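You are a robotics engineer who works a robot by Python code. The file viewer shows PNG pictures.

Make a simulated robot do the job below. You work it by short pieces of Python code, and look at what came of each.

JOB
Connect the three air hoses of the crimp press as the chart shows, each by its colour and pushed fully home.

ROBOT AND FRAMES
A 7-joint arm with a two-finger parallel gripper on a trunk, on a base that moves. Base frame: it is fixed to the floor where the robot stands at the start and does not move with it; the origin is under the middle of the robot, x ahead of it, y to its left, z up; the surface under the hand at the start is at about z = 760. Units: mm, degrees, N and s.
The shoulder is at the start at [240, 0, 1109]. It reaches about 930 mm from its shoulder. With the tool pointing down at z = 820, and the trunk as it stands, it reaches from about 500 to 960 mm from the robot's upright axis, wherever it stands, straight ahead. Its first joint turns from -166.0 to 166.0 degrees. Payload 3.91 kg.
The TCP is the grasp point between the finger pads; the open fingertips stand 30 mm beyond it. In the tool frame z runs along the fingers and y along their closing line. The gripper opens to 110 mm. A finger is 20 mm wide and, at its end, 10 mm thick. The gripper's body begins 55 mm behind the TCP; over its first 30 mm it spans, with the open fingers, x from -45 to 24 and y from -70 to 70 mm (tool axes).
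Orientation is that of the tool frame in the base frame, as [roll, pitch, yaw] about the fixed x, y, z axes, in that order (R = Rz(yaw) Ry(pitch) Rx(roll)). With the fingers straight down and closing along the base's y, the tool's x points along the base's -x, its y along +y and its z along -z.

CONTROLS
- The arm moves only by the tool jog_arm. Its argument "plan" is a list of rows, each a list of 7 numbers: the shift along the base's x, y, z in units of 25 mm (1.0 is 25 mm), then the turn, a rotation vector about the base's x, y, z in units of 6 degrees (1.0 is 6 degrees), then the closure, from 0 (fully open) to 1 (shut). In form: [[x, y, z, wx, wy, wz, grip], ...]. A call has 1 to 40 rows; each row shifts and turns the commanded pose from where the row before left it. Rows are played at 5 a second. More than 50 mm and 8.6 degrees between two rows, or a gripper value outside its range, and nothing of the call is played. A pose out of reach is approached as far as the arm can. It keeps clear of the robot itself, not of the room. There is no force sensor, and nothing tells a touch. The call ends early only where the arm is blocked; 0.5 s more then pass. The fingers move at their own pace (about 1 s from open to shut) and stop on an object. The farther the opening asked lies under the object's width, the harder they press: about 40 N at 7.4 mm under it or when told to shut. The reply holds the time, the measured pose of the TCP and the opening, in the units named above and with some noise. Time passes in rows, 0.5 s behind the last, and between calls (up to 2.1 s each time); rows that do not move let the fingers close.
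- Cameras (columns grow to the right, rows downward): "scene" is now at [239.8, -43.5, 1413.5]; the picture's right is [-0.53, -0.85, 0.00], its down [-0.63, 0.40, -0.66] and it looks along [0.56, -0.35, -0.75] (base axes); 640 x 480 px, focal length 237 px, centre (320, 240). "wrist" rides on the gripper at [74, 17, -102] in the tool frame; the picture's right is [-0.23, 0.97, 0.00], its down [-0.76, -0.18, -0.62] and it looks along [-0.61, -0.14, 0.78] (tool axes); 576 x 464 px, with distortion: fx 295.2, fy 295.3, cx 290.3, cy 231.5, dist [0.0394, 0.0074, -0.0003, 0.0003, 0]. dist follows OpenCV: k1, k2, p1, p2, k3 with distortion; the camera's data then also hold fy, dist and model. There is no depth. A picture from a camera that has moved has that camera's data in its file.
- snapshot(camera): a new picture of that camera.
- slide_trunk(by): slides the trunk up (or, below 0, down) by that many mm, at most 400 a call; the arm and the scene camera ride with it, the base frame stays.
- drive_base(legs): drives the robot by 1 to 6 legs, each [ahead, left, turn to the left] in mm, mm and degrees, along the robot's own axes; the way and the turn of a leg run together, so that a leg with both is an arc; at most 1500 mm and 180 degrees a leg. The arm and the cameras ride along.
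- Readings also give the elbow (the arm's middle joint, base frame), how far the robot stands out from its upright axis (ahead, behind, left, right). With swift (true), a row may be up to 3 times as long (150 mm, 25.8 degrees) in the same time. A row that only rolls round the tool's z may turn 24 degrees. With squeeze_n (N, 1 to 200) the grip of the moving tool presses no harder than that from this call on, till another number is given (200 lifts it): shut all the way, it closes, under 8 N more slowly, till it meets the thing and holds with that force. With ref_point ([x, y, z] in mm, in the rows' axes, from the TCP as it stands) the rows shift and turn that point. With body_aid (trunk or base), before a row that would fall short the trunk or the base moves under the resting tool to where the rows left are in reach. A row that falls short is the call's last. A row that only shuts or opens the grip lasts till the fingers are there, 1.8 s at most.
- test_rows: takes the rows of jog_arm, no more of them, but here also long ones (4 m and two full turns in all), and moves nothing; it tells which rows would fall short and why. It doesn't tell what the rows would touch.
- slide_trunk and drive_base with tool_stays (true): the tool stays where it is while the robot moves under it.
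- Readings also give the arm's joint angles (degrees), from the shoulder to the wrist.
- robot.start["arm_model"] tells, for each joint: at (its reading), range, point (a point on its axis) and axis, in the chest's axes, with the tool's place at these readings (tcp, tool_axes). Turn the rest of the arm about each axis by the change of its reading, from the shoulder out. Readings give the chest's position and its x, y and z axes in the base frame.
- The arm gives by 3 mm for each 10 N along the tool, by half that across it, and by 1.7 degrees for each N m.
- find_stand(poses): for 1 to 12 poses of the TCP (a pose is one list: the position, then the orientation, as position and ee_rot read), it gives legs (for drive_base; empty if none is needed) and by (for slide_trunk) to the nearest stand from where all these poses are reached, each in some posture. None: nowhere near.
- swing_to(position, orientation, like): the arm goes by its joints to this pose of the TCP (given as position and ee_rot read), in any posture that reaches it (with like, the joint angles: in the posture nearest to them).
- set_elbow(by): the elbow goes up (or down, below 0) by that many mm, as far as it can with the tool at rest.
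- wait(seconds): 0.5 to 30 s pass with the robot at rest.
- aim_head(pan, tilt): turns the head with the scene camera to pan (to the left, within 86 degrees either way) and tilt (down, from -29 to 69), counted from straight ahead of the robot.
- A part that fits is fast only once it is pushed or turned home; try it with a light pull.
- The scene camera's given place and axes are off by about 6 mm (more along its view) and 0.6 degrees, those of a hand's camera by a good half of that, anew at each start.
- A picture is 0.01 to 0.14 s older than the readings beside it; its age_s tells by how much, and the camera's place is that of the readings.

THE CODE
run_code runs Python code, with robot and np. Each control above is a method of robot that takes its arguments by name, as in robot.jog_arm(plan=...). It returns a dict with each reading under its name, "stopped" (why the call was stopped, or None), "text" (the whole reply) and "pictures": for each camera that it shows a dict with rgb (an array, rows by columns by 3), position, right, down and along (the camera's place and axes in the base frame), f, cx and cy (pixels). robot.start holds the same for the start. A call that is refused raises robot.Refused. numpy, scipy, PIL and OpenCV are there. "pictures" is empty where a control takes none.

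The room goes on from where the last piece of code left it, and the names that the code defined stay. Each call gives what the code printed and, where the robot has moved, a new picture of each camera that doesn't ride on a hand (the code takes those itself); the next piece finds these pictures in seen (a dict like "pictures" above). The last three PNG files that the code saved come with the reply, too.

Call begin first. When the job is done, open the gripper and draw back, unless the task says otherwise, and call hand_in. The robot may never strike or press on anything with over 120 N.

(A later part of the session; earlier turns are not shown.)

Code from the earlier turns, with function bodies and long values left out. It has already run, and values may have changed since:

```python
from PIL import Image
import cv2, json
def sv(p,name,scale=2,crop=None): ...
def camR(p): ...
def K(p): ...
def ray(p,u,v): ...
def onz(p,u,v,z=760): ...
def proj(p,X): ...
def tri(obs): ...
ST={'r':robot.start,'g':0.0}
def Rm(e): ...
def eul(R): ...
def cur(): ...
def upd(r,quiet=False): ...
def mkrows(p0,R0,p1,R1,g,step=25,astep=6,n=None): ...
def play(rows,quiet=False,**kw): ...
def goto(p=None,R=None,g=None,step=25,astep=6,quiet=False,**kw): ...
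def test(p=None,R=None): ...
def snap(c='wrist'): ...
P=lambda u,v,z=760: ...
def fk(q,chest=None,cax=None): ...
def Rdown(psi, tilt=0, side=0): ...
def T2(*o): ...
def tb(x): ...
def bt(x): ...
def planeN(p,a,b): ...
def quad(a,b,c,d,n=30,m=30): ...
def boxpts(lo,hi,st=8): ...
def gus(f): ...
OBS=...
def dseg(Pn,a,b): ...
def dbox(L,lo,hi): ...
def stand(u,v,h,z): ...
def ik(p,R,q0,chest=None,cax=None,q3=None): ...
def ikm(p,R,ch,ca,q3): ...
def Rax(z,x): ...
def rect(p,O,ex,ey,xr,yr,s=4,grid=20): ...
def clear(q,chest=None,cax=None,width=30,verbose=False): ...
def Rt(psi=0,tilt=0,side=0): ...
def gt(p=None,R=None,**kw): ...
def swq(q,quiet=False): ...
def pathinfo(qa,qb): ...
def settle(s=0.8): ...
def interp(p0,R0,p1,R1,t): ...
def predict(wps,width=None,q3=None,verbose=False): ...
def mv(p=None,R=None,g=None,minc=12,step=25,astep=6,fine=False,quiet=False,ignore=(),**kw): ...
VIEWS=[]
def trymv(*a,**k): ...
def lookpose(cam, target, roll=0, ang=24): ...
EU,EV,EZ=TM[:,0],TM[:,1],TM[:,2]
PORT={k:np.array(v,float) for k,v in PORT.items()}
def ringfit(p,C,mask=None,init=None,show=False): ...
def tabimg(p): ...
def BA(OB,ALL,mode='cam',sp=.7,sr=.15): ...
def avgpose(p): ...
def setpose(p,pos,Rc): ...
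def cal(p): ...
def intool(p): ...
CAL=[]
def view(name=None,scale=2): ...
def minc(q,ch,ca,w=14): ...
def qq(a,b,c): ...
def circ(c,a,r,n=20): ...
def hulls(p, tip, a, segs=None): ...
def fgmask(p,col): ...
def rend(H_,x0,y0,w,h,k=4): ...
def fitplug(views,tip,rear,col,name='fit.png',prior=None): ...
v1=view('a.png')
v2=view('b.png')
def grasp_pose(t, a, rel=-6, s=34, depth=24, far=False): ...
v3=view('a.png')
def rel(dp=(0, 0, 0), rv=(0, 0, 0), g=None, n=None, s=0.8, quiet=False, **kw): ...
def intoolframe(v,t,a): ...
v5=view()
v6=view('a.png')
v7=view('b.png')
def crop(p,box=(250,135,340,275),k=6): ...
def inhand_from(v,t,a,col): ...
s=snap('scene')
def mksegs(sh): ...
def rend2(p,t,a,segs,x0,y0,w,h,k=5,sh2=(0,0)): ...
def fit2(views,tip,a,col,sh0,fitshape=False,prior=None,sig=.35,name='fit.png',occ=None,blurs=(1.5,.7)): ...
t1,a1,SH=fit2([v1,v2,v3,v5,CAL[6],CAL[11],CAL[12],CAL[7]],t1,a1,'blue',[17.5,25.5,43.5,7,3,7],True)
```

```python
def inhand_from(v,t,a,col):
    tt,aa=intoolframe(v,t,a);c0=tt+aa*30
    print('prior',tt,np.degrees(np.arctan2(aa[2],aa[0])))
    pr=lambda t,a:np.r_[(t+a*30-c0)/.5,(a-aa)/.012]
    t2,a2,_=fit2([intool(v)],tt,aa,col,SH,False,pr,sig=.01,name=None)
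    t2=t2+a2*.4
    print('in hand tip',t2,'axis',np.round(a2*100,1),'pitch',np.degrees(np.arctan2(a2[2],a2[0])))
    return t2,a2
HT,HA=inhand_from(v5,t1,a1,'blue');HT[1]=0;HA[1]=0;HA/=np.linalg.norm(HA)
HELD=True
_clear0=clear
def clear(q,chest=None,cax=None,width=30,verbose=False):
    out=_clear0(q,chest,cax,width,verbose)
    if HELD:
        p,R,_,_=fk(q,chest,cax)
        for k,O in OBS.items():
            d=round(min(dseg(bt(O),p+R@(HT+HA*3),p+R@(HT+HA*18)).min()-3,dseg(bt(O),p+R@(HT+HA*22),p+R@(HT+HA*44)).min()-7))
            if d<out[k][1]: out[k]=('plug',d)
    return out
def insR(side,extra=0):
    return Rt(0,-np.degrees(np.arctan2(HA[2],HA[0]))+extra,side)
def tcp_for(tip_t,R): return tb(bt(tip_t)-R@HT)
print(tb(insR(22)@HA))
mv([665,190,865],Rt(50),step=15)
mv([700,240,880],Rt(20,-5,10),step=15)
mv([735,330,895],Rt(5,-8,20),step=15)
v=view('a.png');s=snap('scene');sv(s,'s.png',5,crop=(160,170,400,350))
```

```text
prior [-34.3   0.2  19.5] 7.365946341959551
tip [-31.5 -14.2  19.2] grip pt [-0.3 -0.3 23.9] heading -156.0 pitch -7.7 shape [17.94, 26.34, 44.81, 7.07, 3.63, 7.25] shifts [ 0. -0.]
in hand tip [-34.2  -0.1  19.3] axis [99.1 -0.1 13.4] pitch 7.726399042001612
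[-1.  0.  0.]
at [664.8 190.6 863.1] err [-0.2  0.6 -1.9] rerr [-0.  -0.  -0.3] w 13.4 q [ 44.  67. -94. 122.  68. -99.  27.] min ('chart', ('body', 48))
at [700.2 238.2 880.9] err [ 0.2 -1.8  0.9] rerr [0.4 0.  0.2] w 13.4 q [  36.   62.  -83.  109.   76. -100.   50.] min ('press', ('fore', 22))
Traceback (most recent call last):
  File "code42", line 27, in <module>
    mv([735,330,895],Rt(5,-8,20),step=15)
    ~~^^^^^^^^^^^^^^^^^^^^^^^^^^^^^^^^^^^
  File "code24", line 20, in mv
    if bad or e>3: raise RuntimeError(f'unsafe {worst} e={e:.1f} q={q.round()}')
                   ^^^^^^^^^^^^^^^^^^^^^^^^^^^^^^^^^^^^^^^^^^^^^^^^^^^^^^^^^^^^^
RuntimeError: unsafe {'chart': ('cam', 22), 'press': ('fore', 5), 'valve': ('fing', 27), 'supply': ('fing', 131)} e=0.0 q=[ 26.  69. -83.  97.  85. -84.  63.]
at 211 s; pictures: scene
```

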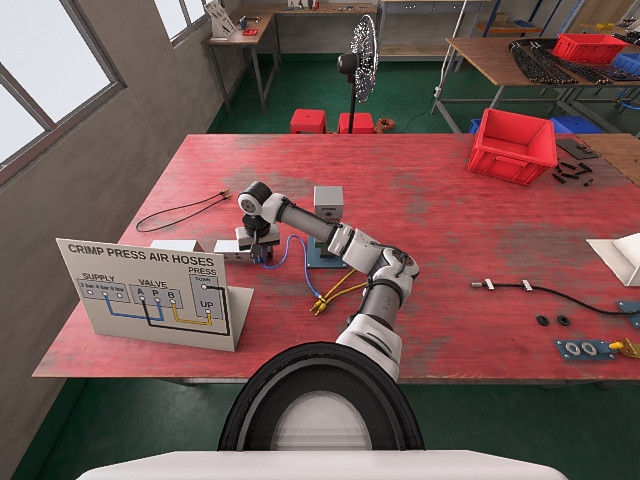

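```python
Ri=insR(22);pre=tcp_for(PORT['4']+[-8,0,0],Ri);print(pre)
paths={'a':[([728,330,895],Rt(5,-7,3)),([740,440,895],Rt(0,-8,10)),([735,520,895],Rt(0,-8,22)),([708,525,860],Rt(0,-10,22)),(pre+[-2,-10,15],Ri),(pre,Ri)],
'b':[([725,330,895],Rt(5,-8,5)),([735,440,890],Rt(0,-10,12)),([712,470,860],Rt(0,-13,18)),([700,490,830],Rt(0,-10,20)),(pre,Ri)]}
for k,W in paths.items():
    for q3 in (-75,-85,-100):
        print(k,q3,[ (n,predict([(bt(p),R) for p,R in W[:n]],q3=q3)[0]) for n in (len(W),)])
```

```text
[704.9 546.4 821.3]
a -75 [(6, {'chart': ('cam', 2), 'press': ('fore', 18), 'valve': ('plug', 29), 'supply': ('plug', 7)})]
a -85 [(6, {'chart': ('cam', 2), 'press': ('fore', 11), 'valve': ('plug', 29), 'supply': ('plug', 7)})]
a -100 [(6, {'chart': ('cam', 2), 'press': ('fore', 43), 'valve': ('plug', 29), 'supply': ('plug', 7)})]
b -75 [(5, {'chart': ('cam', 12), 'press': ('fore', 18), 'valve': ('body', 21), 'supply': ('plug', 5)})]
b -85 [(5, {'chart': ('cam', 12), 'press': ('fore', 10), 'valve': ('body', 21), 'supply': ('plug', 5)})]
b -100 [(5, {'chart': ('cam', 12), 'press': ('fore', 42), 'valve': ('body', 21), 'supply': ('plug', 5)})]
at 211 s; pictures: none, as the robot has not moved
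```

```python
r=upd(robot.set_elbow(by=110));settle();print(clear(ST['r']['joint angles'],width=14))
W=[([728,330,895],Rt(5,-8,5)),([738,440,892],Rt(0,-9,10)),([732,438,830],Rt(0,-9,14)),([698,442,826],Rt(0,-10,18)),(pre+[-4,0,0],Ri)]
for q3 in (-85,-100):
  for n in range(1,6): print(q3,n,predict([(bt(p),R) for p,R in W[:n]],q3=q3)[0])
mv(*W[0],step=25);mv(*W[1],step=25)
v=view('a.png');s=snap('scene');sv(s,'s.png',5,crop=(160,170,400,350))
```

```text
t 212.3 pos [736.9, -66.9, 882.2] rot [169.6, -4.8, 177.0] w 13.4 stop None
   q [36.1, 80.8, -96.3, 109.2, 89.3, -81.8, 52.8] elbow [494.4, -356.6, 1108.6]
{'chart': ('cam', 42), 'press': ('fore', 27), 'valve': ('plug', 29), 'supply': ('body', 208)}
-85 1 {'chart': ('cam', 13), 'press': ('fore', 10), 'valve': ('plug', 30), 'supply': ('fing', 136)}
-85 2 {'chart': ('cam', 13), 'press': ('fore', 10), 'valve': ('fing', 28), 'supply': ('fing', 37)}
-85 3 {'chart': ('cam', 13), 'press': ('fore', 10), 'valve': ('fing', 1), 'supply': ('fing', 15)}
-85 4 {'chart': ('cam', 13), 'press': ('fore', 10), 'valve': ('fing', 1), 'supply': ('fing', 15)}
-85 5 {'chart': ('cam', 8), 'press': ('fore', 10), 'valve': ('fing', 1), 'supply': ('plug', 12)}
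-100 1 {'chart': ('cam', 13), 'press': ('fore', 43), 'valve': ('plug', 30), 'supply': ('fing', 136)}
-100 2 {'chart': ('cam', 13), 'press': ('fore', 43), 'valve': ('fing', 28), 'supply': ('fing', 37)}
-100 3 {'chart': ('cam', 13), 'press': ('fore', 37), 'valve': ('fing', 1), 'supply': ('fing', 15)}
-100 4 {'chart': ('cam', 13), 'press': ('fore', 30), 'valve': ('fing', 1), 'supply': ('fing', 15)}
-100 5 {'chart': ('cam', 8), 'press': ('fore', 30), 'valve': ('fing', 1), 'supply': ('plug', 12)}
at [728.  329.6 892.6] err [-0.  -0.4 -2.4] rerr [-0.5  0.2  0.2] w 13.4 q [ 19.  82. -93.  94.  91. -86.  70.] min ('chart', ('cam', 27))
at [738.  439.  892.5] err [-0.  -1.   0.5] rerr [ 0.1 -0.3 -0.2] w 13.4 q [  4.  81. -90.  80.  92. -82.  74.] min ('chart', ('cam', 28))
at 219 s; pictures: scene, a.png, s.png
```

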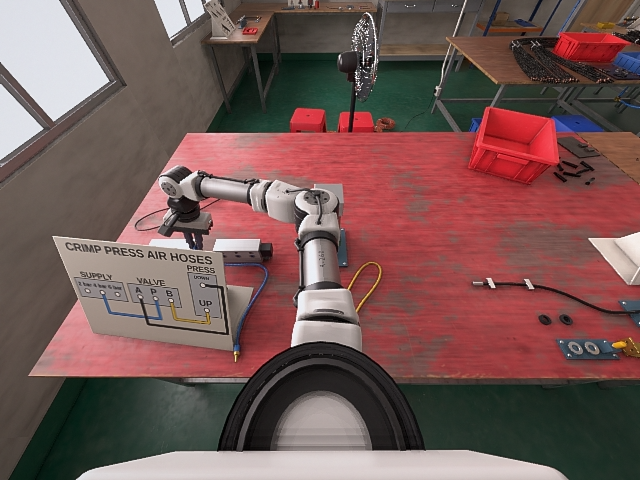

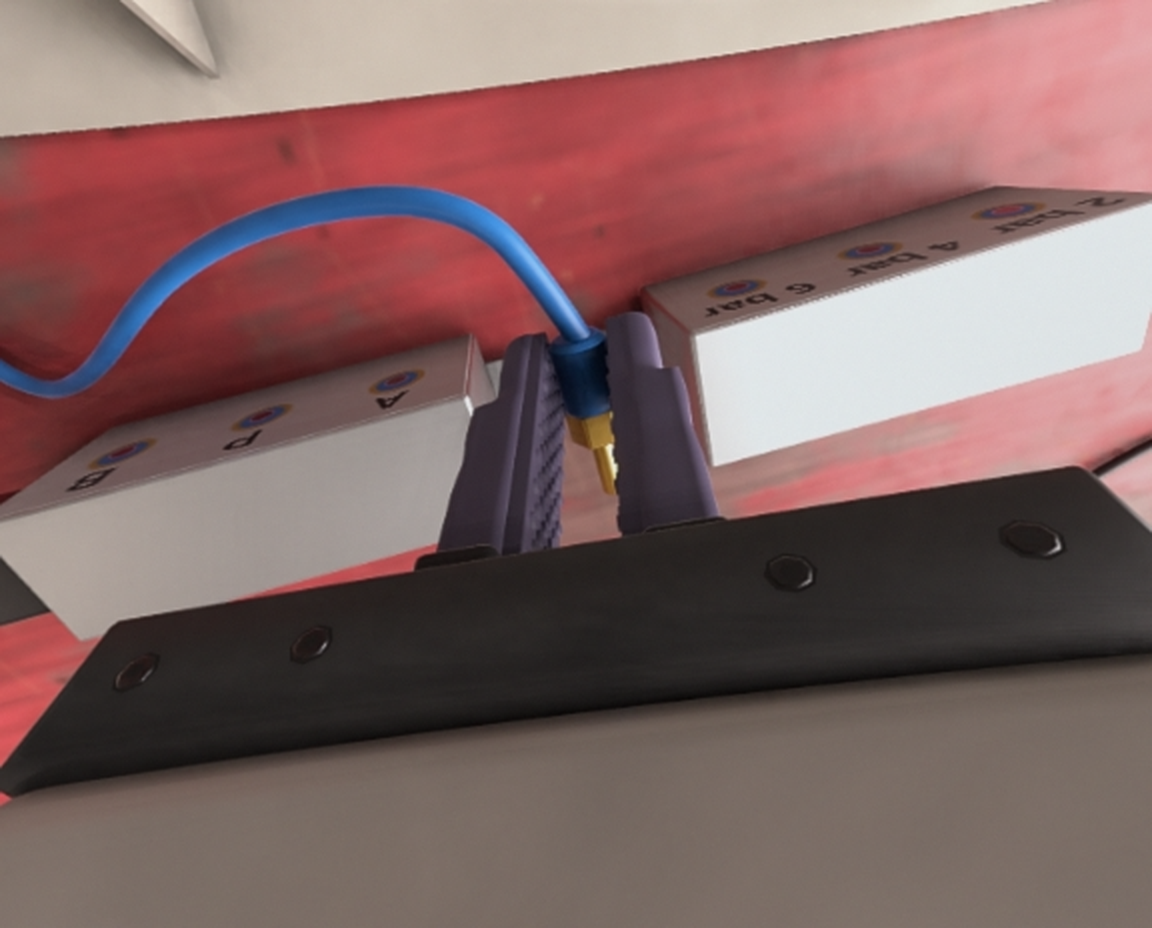

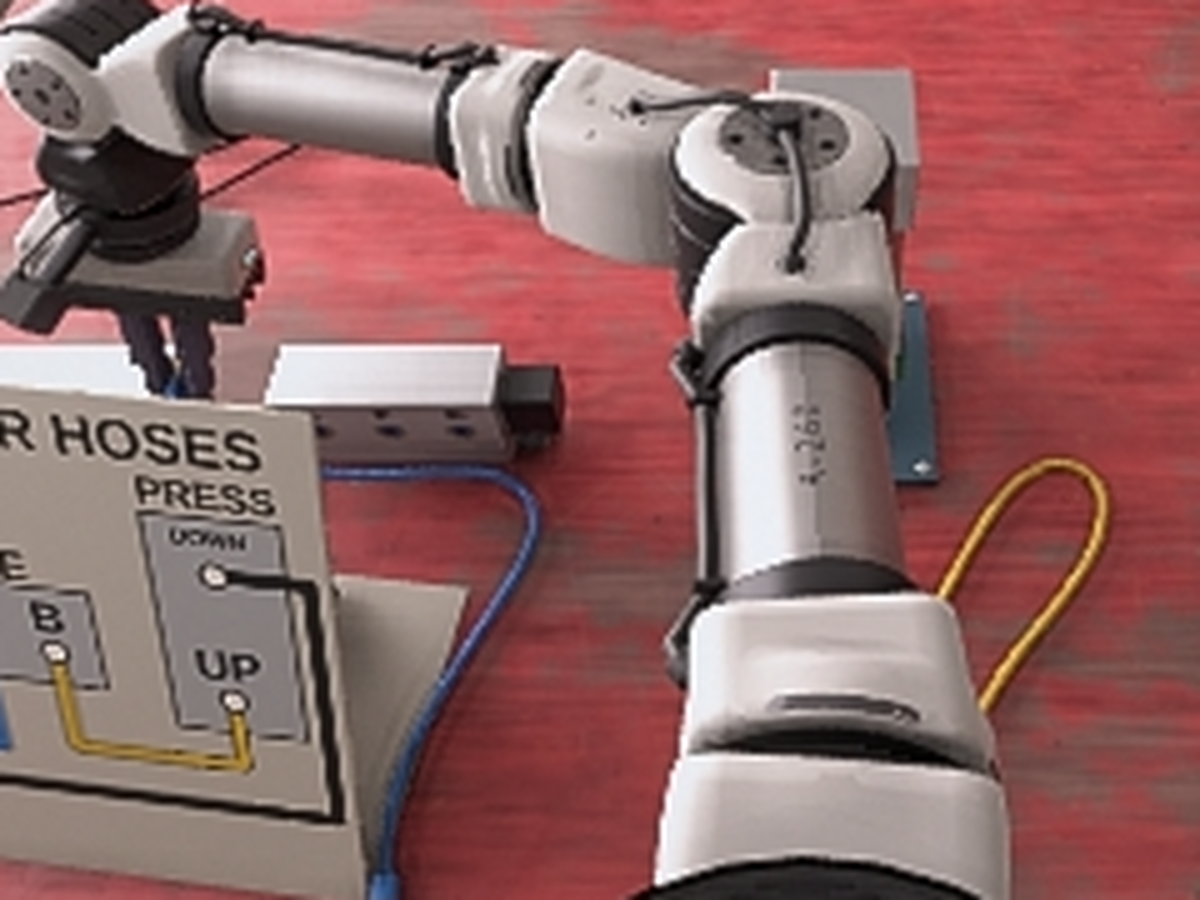

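```python
q=np.array(ST['r']['joint angles'])
for side in (20,23,26,29):
    R=insR(side);o=[]
    for d in (-10,18):
        qq_,e=ik(bt(tcp_for(PORT['4']+[d,0,0],R)),R,q,q3=-88);c=_clear0(qq_,width=14);o.append({k:v for k,v in c.items() if v[1]<30})
    print(side,o)
Ri=insR(24);pre=tcp_for(PORT['4']+[-9,0,0],Ri)
mv([732,448,835],Rt(0,-9,12),minc=8,step=15)
mv([703,452,826],Rt(0,-10,18),minc=8,step=15)
v=view('a.png')
print(predict([(bt(pre),Ri)]))
```

```text
20 [{'chart': ('cam', 9), 'supply': ('body', 19)}, {'supply': ('fing', 0)}]
23 [{'chart': ('cam', 10), 'supply': ('body', 16)}, {'supply': ('fing', 0)}]
26 [{'chart': ('cam', 12), 'supply': ('body', 14)}, {'supply': ('fing', 0)}]
29 [{'chart': ('cam', 14), 'supply': ('body', 11)}, {'supply': ('fing', 0)}]
Traceback (most recent call last):
  File "code45", line 9, in <module>
    mv([732,448,835],Rt(0,-9,12),minc=8,step=15)
    ~~^^^^^^^^^^^^^^^^^^^^^^^^^^^^^^^^^^^^^^^^^^
  File "code24", line 20, in mv
    if bad or e>3: raise RuntimeError(f'unsafe {worst} e={e:.1f} q={q.round()}')
                   ^^^^^^^^^^^^^^^^^^^^^^^^^^^^^^^^^^^^^^^^^^^^^^^^^^^^^^^^^^^^^
RuntimeError: unsafe {'chart': ('cam', 30), 'press': ('fore', 39), 'valve': ('fing', 12), 'supply': ('fing', 6)} e=0.0 q=[  4.  74. -90.  78.  86. -78.  72.]
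at 219 s; pictures: none, as the robot has not moved
```

```python
mv([732,445,838],Rt(0,-9,11),minc=7,step=15)
mv([704,446,828],Rt(0,-10,14),minc=7,step=15)
Ri=insR(22);pre=tcp_for(PORT['4']+[-7,0,0],Ri)
mv([704,480,823],Rt(0,-10,20),minc=5,step=15)
mv(tcp_for(PORT['4']+[-9,0,0],Rt(0,-10,22)),Rt(0,-10,22),minc=5,step=12)
v=view('a.png');s=snap('scene');sv(s,'s.png',4,crop=(120,170,400,390))
def mark(v,port,k=8,box=(265,195,345,275)):
    im=crop(v,box,k).copy();f=lambda uv:np.round(((uv-box[:2]+.5)*k-.5)*16).astype(np.int32)
    T,R=v['T'];t=T+R@HT;a=R@HA
    for r_ in (3.6,7.3): cv2.polylines(im,[f(proj(v,circ(bt(PORT[port]),EU,r_,32)))],True,(0,255,0),1,cv2.LINE_AA,4)
    cv2.polylines(im,[f(proj(v,circ(t+a*.7,a,3.,32)))],True,(255,255,255),1,cv2.LINE_AA,4)
    return im
Image.fromarray(np.hstack([crop(v,(265,195,345,275),8),mark(v,'4')])).save('b.png')
T,R=v['T'];print('tip-port',tb(T+R@HT)-PORT['4'])
```

```text
at [731.3 444.9 838.3] err [-0.7 -0.1  0.3] rerr [ 0.1 -0.  -0.1] w 13.4 q [  4.  76. -91.  78.  88. -78.  73.] min ('supply', ('fing', 9))
at [703.9 449.1 827.5] err [-0.1  3.1 -0.5] rerr [0.1 0.1 0.1] w 13.4 q [  6.  74. -92.  83.  87. -74.  75.] min ('chart', ('cam', 20))
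at [706.1 479.5 823.2] err [ 2.1 -0.5  0.2] rerr [-0.1  0.2  0.2] w 13.4 q [  4.  71. -90.  81.  86. -70.  73.] min ('supply', ('plug', 10))
at [704.1 544.4 821.8] err [-0.8 -1.6 -0.6] rerr [ 0.2  0.1 -0.1] w 13.4 q [ -6.  71. -88.  70.  88. -67.  71.] min ('supply', ('plug', 11))
tip-port [-10.1  -1.6  -0.6]
at 227 s; pictures: scene, a.png, s.png, b.png
```

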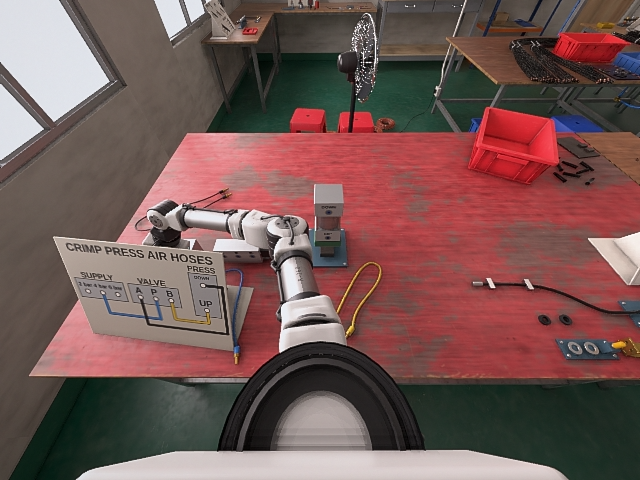

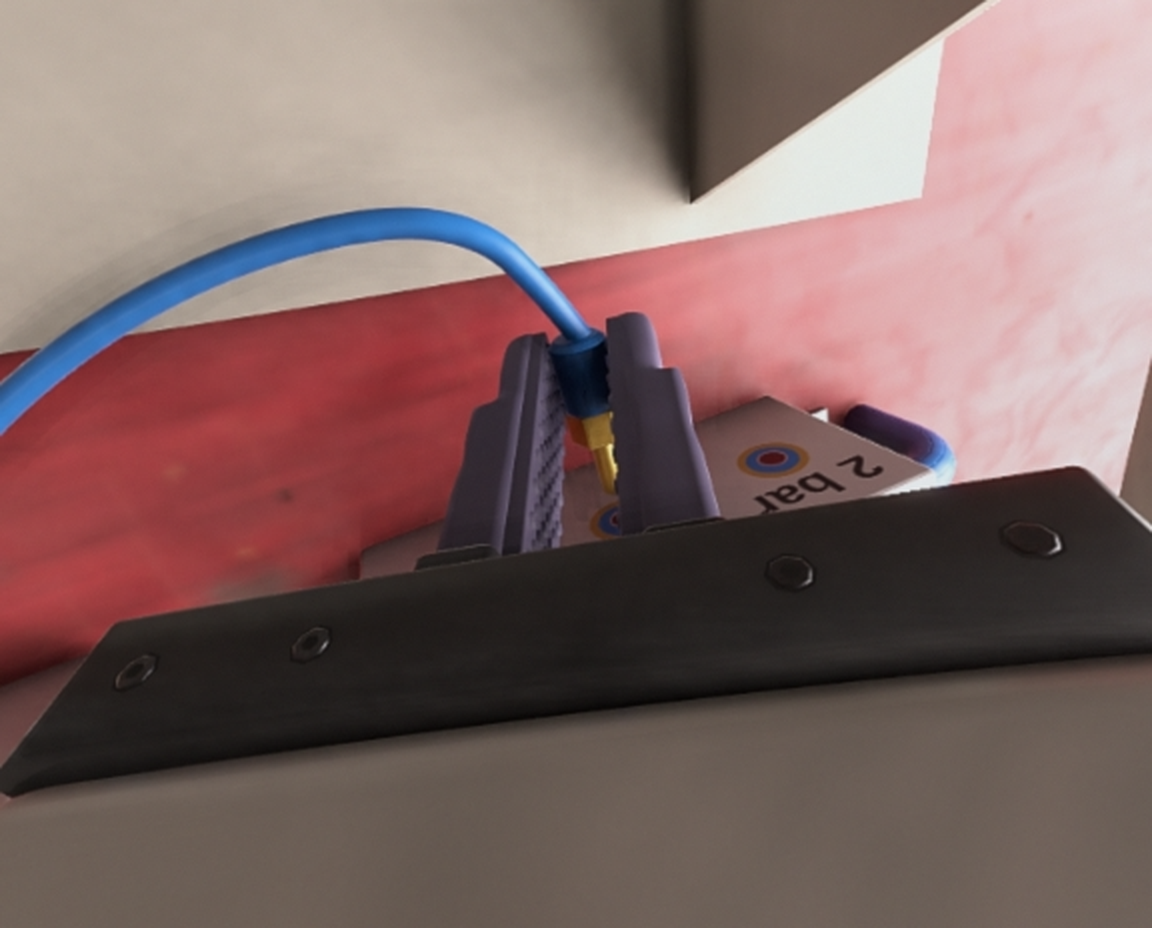

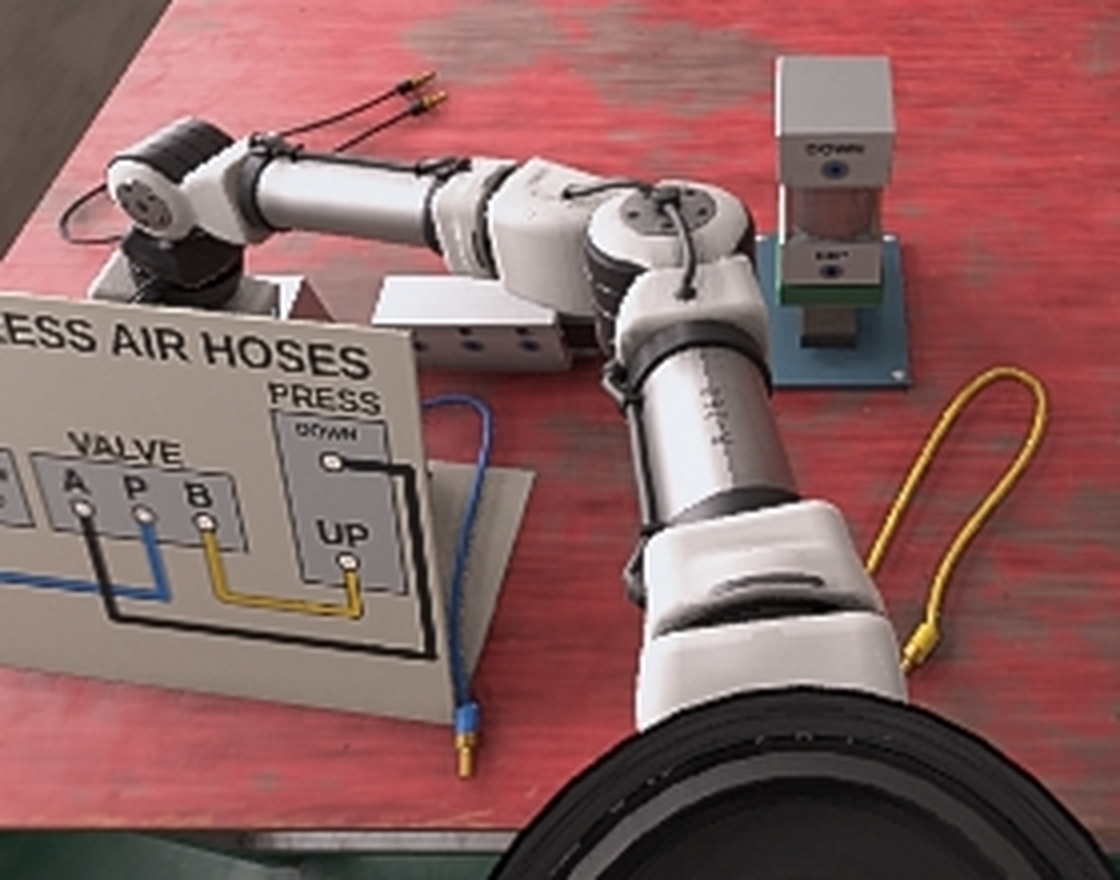

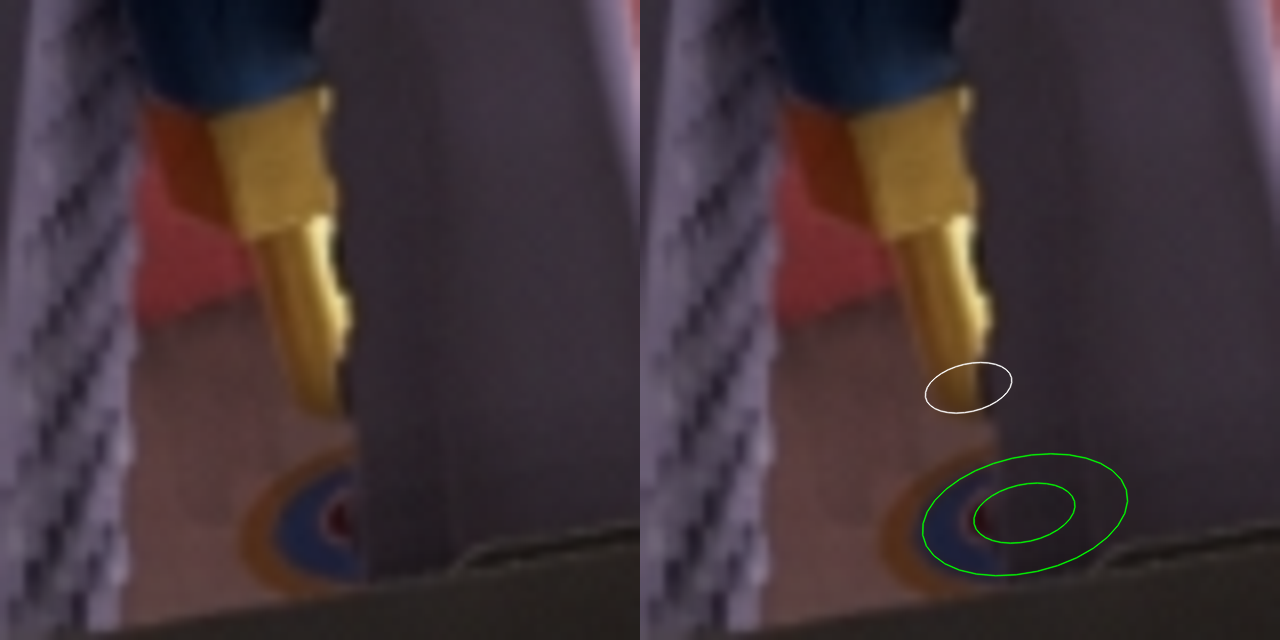

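```python
FREE=np.ones((464,576),np.uint8)
for poly in ([(0,636),(115,612),(415,562),(720,508),(1085,458),(1152,500),(1152,928),(0,928)],[(497,332),(548,326),(571,440),(565,556),(410,572),(436,545),(466,402)],[(602,312),(655,305),(690,368),(728,520),(616,540)],[(545,330),(610,320),(622,440),(568,452)]):
    cv2.fillPoly(FREE,[np.round(np.array(poly)/2).astype(np.int32)],0)
def ringoff(v,k,extra=None):
    C=bt(PORT[k]);m=FREE.copy()
    if HELD:
        T,R=v['T']
        for hl in hulls(v,T+R@HT,R@HA,[(-.8,18,4,4),(16.5,45,8.3,8.3)]): cv2.fillConvexPoly(m,np.round(hl).astype(np.int32),0)
    q=dict(v);q['rgb']=np.repeat(m[...,None]*255,3,2);mm=rect(q,C,-EV,-EZ,(-16,16),(-16,16),4,0)[...,0]>200
    xs=np.arange(-16,16,.25);X,Y=np.meshgrid(xs,xs);fr=mm[np.hypot(X,Y)<10].mean()
    if fr<.15: return None
    uv,c,x=ringfit(v,C,lambda X,Y:mm,init=(0,0));return np.array([0,-x[0],-x[1]]),c,fr
def measure(port,others=(),name='b.png'):
    v=view();T,R=v['T'];e=tb(T+R@HT)-PORT[port];offs=[];ws=[]
    for k in (port,)+tuple(others):
        o=ringoff(v,k)
        if o is not None:
            print('  ring',k,o[0][1:],round(o[1],2),round(o[2],2))
            if o[1]<.4 and np.linalg.norm(o[0])<4: offs.append(o[0]);ws.append(o[2]*(2 if k==port else 1))
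    off=np.average(offs,0,ws) if offs else np.zeros(3)
    d=tb(-R@HA);print('tip-port by pose',e,'by picture',e-off,'dir',np.degrees(d[1:]))
    if name: Image.fromarray(np.hstack([crop(v,(265,185,345,275),7),mark(v,port,7,(265,185,345,275))])).save(name)
    return v,e,e-off
Ri=insR(22,1.0)
mv(tcp_for(PORT['4']+[-4,0,0],Ri),Ri,minc=1,step=4)
v,e,e2=measure('4',('2',),'a.png')
rel([-3-e2[0],-e2[1],-e2[2]],n=2)
v,e,e2=measure('4',('2',))
```

```text
at [706.7 545.7 821.9] err [-1.8 -0.9  1.1] rerr [-0.1 -0.1  0.3] w 13.4 q [ -6.  72. -89.  72.  85. -65.  74.] min ('supply', ('plug', 6))
  ring 4 [-0.8 -0.5] 0.03 0.3
  ring 2 [-0.3 -0.4] 0.11 1.0
tip-port by pose [-5.7 -1.   0.6] by picture [-5.7 -0.5  1.1] dir [-0.1  1.1]
at [710.2 545.8 821.9] w 13.4 stop None q [ -6.  72. -89.  70.  85. -65.  74.] min ('supply', ('plug', 1))
  ring 4 [-0.7 -1. ] 0.04 0.28
  ring 2 [ 0.2 -1.3] 0.12 1.0
tip-port by pose [-1.8 -0.5  0.8] by picture [-1.8 -0.4  2. ] dir [-0.6  1.2]
at 230 s; pictures: scene, a.png, b.png
```

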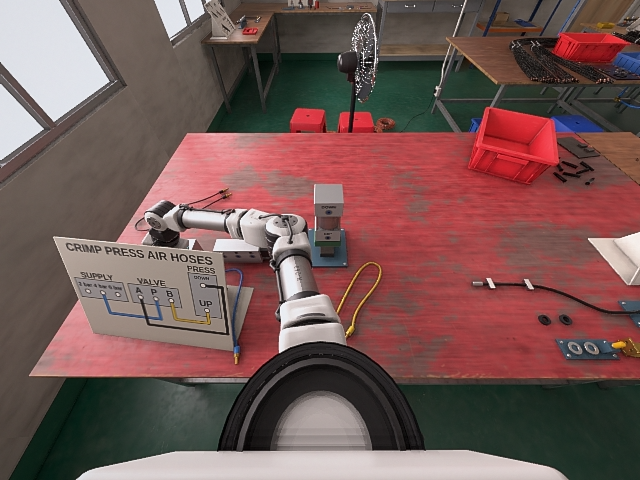

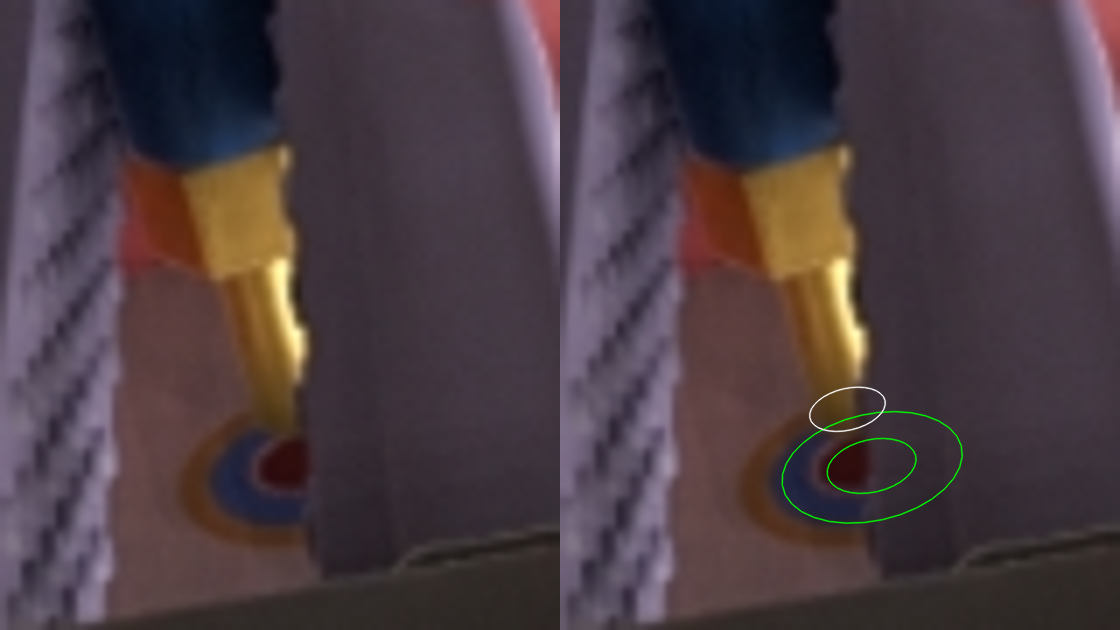

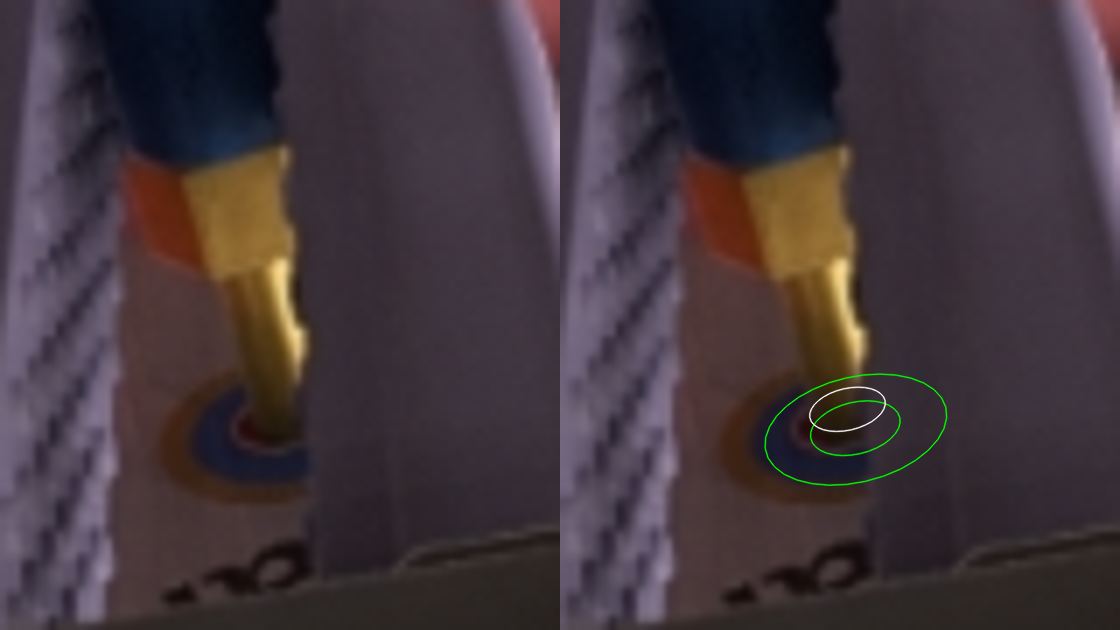

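```python
rel([0,.3,-1.4],n=2)
v,e,e2=measure('4',('2',))
```

```text
at [711.5 545.7 820.8] w 13.4 stop None q [ -6.  72. -89.  70.  85. -65.  74.] min ('supply', ('plug', 2))
  ring 4 [-1.2  0.3] 0.05 0.28
  ring 2 [-0.9  0. ] 0.1 1.0
tip-port by pose [-1.1 -0.3 -0.9] by picture [-1.1  0.7 -1. ] dir [-0.6  1.1]
at 231 s; pictures: scene, b.png
```

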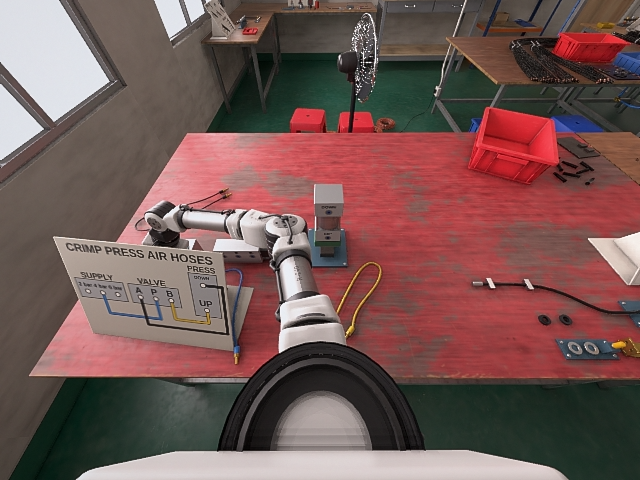

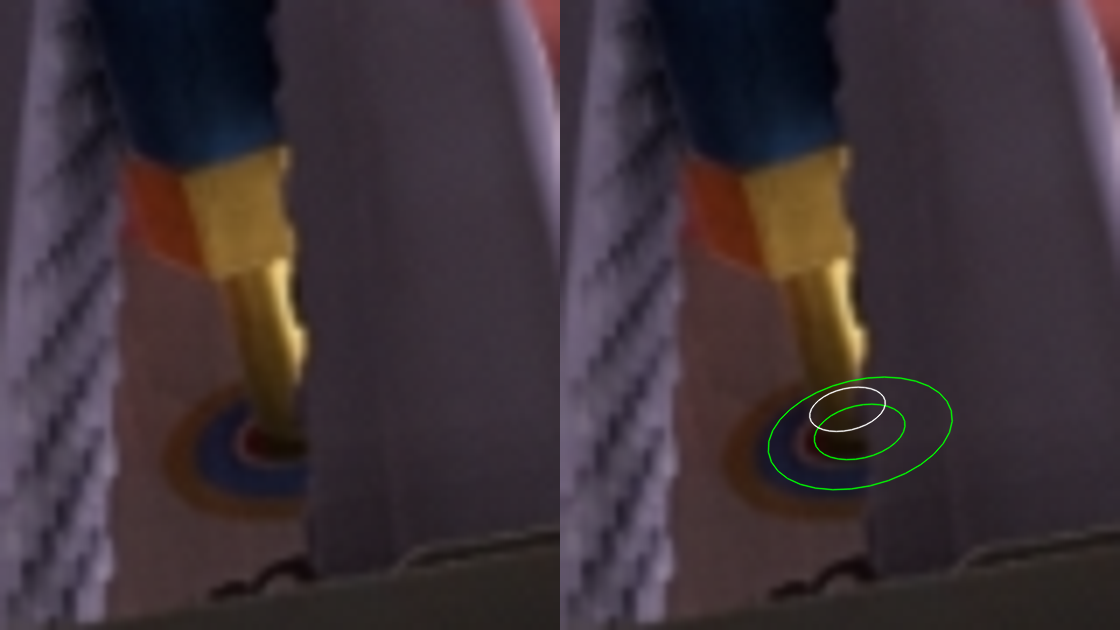

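```python
SV={'c':np.zeros(3),'L':[]}
def sreset(): SV['c']=np.zeros(3);SV['L']=[]
def smove(dp,n=None,**k):
    dp=np.array(dp,float);SV['c']=SV['c']+dp;return rel(dp,n=n or max(2,int(np.linalg.norm(dp)/1.5)),**k)
def smeas(port,others=(),name='b.png',free=True):
    v,e,e2=measure(port,others,name)
    if free: SV['L'].append(e-SV['c'])
    m=np.mean(SV['L'],0)+SV['c'];d=tb(bt(PORT[port])-v['position']);d/=np.linalg.norm(d)
    f=e2+d*((m-e2)@d);print('  commanded',m,'FUSED',f)
    return f
SV['L']=[np.array([-2.0,-0.2,-1.1])]*3
smove([6,-.1,.3])
f=smeas('4',('2',),free=False)
```

```text
at [712.4 547.  820.5] w 13.4 stop None q [ -7.  72. -89.  69.  85. -66.  73.] min ('supply', ('plug', 0))
  ring 4 [-0.2 -1.5] 0.04 0.27
  ring 2 [ 0.6 -1.8] 0.12 1.0
tip-port by pose [ 0.  -0.1 -0.7] by picture [ 0.  -0.4  1. ] dir [-0.4  0.7]
  commanded [ 4.  -0.3 -0.8] FUSED [ 2.1  0.3 -2. ]
at 233 s; pictures: scene, b.png
```

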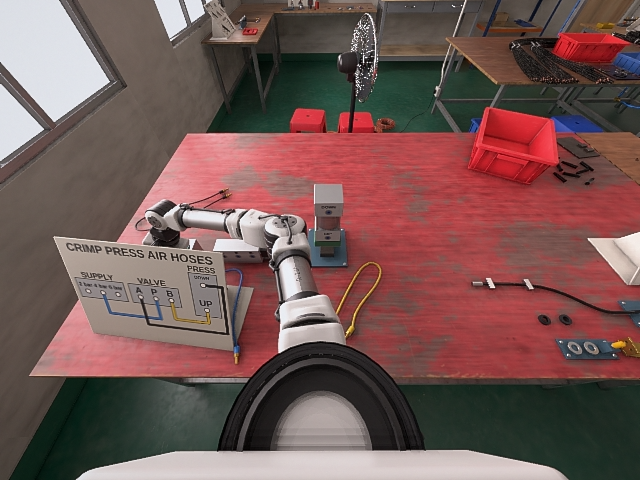

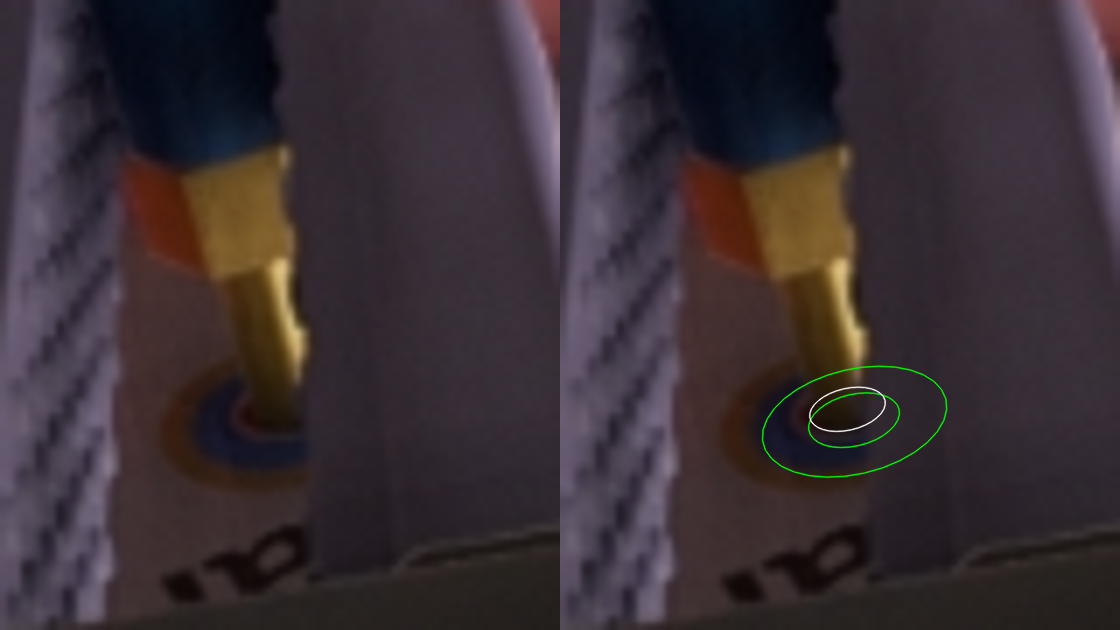

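```python
smove([2,0,0])
f=smeas('4',('2',),free=False)
```

```text
at [716.1 545.4 821.7] w 13.4 stop None q [ -7.  72. -88.  69.  85. -66.  72.] min ('supply', ('plug', -2))
  ring 4 [ 9.5 -0.9] 0.92 0.16
  ring 2 [-0.7  1.5] 0.95 1.0
tip-port by pose [ 4.6 -1.3  0.4] by picture [ 4.6 -1.3  0.4] dir [-0.6  0.8]
  commanded [ 6.  -0.3 -0.8] FUSED [ 5.6 -0.9 -1.2]
at 234 s; pictures: scene, b.png
```

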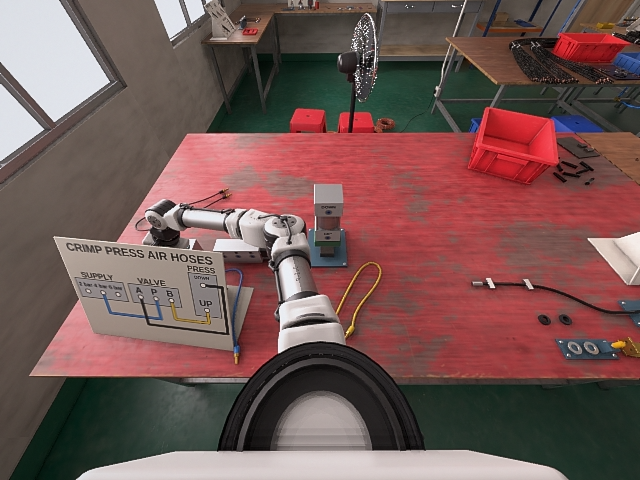

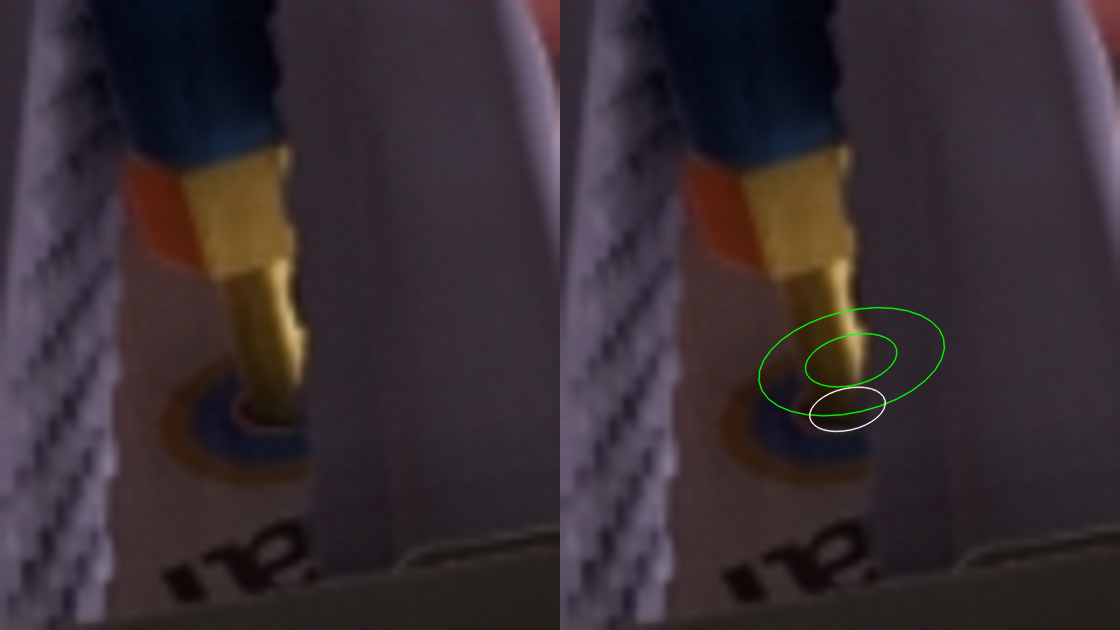

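```python
r=settle(1.0);print(r['text'])
f=smeas('4',('2',),free=False)
vv=VIEWS[-1];print(tb(vv['tcp'][0]),tb(vv['T'][0]),tb(fk(r['joint angles'])[0]))
sv(vv,'a.png')
```

```text
time: 235.3
position: [876.6, 205.4, 821.6]
ee_rot: [158.3, -6.2, 158.1]
width: 13.4
joint angles: [-6.7, 72.0, -88.6, 68.8, 85.1, -65.7, 72.5]
elbow: [625.2, -135.7, 1051.6]
trunk travel left (down, up): [-678.0, 5.0]
robot x, y, heading: [64.2, 25.4, -23.6]
stands out: [744.0, 340.0, 522.0, 340.0]
chest position: [193.9, -31.9, 1162.8]
chest axes: [[0.9167, -0.3995, 0.0004], [0.3995, 0.9167, 0.0003], [-0.0005, -0.0001, 1.0]]
head pan, tilt: [0.0, 52.0]
  ring 4 [-0.6 -1.2] 0.05 0.18
  ring 2 [ 0.5 -1.5] 0.14 1.0
tip-port by pose [ 4.4 -0.9  0.3] by picture [ 4.4 -1.1  1.7] dir [-0.7  1. ]
  commanded [ 6.  -0.3 -0.8] FUSED [ 6.  -0.4 -0.8]
[716.3 545.4 821.6] [716.9 546.  821.1] [717.7 544.5 820.5]
at 235 s; pictures: scene, b.png, a.png
```

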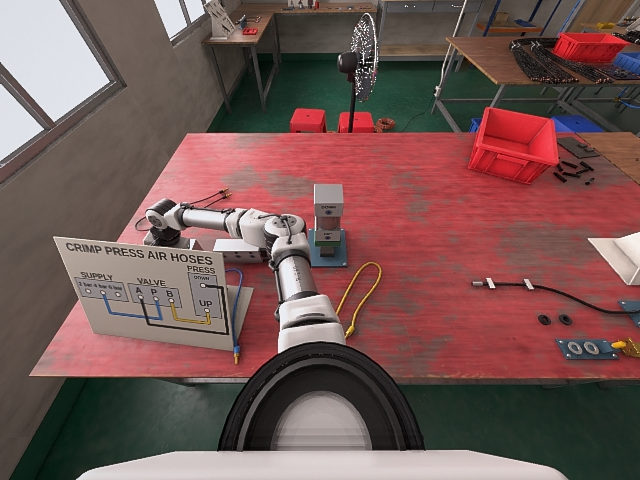

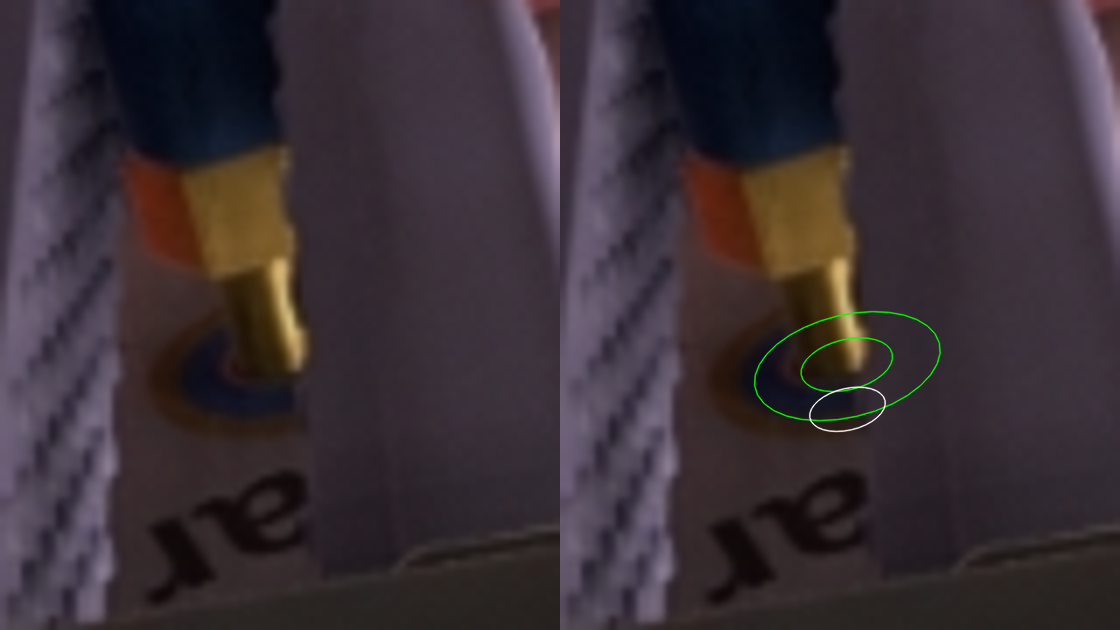

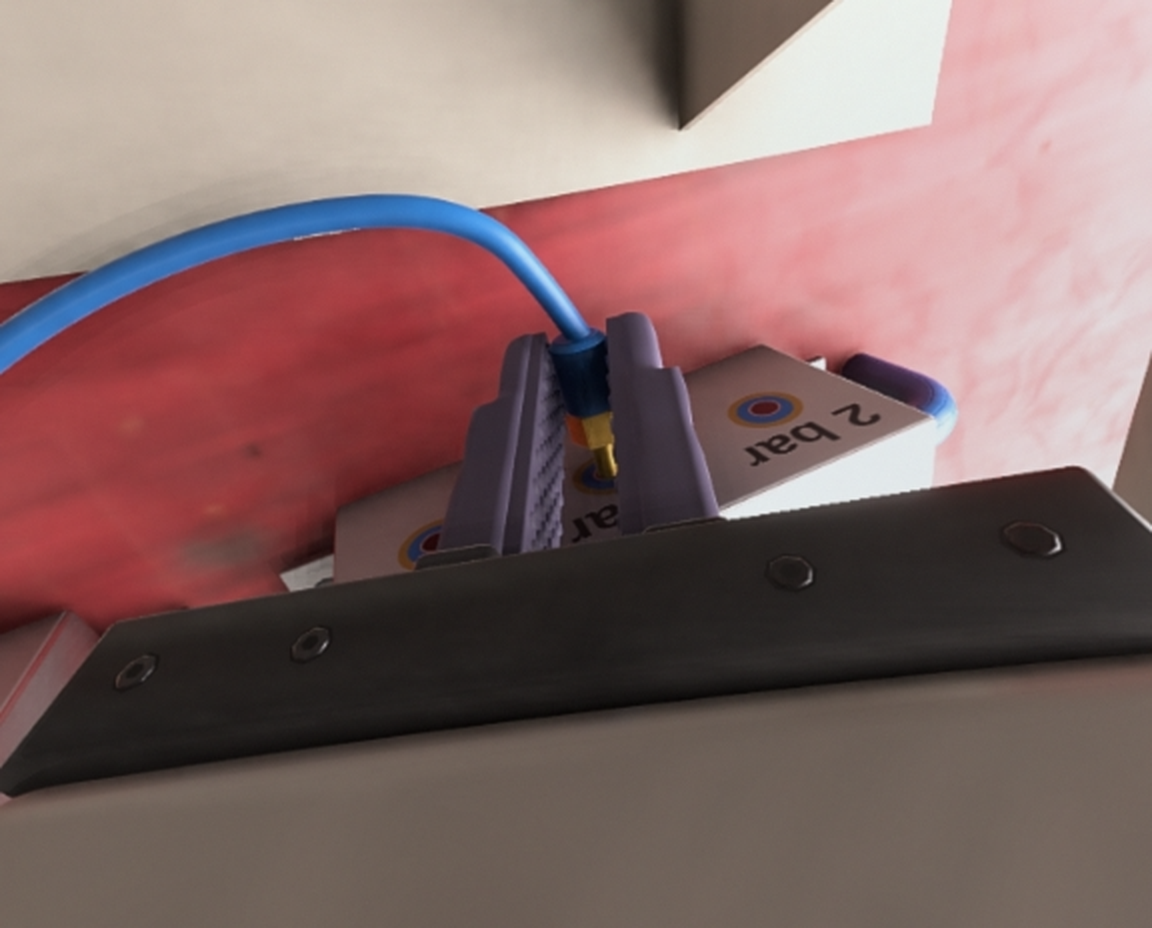

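```python
smove([7,0,0],s=1.2)
f=smeas('4',('2',),'a.png',free=False)
smove([5,0,0],s=1.2)
f=smeas('4',('2',),'b.png',free=False)
```

```text
at [721.8 545.9 820.4] w 13.4 stop None q [ -7.  72. -88.  67.  86. -66.  71.] min ('supply', ('plug', -2))
  ring 4 [-0.3 -1.7] 0.05 0.17
  ring 2 [ 0.7 -2.4] 0.16 1.0
tip-port by pose [ 9.9 -0.7 -0.6] by picture [ 9.9 -1.1  1.6] dir [-0.7  0.9]
  commanded [13.  -0.3 -0.8] FUSED [11.8 -0.3 -1.5]
at [725.4 546.3 820.6] w 13.4 stop None q [ -8.  72. -88.  66.  86. -67.  70.] min ('supply', ('plug', -1))
  ring 2 [ 0.4 -1.3] 0.17 1.0
tip-port by pose [12.4 -0.  -0.9] by picture [12.4 -0.4  0.4] dir [-0.5  0.4]
  commanded [18.  -0.3 -0.8] FUSED [14.3  0.4 -2.8]
at 240 s; pictures: scene, a.png, b.png
```

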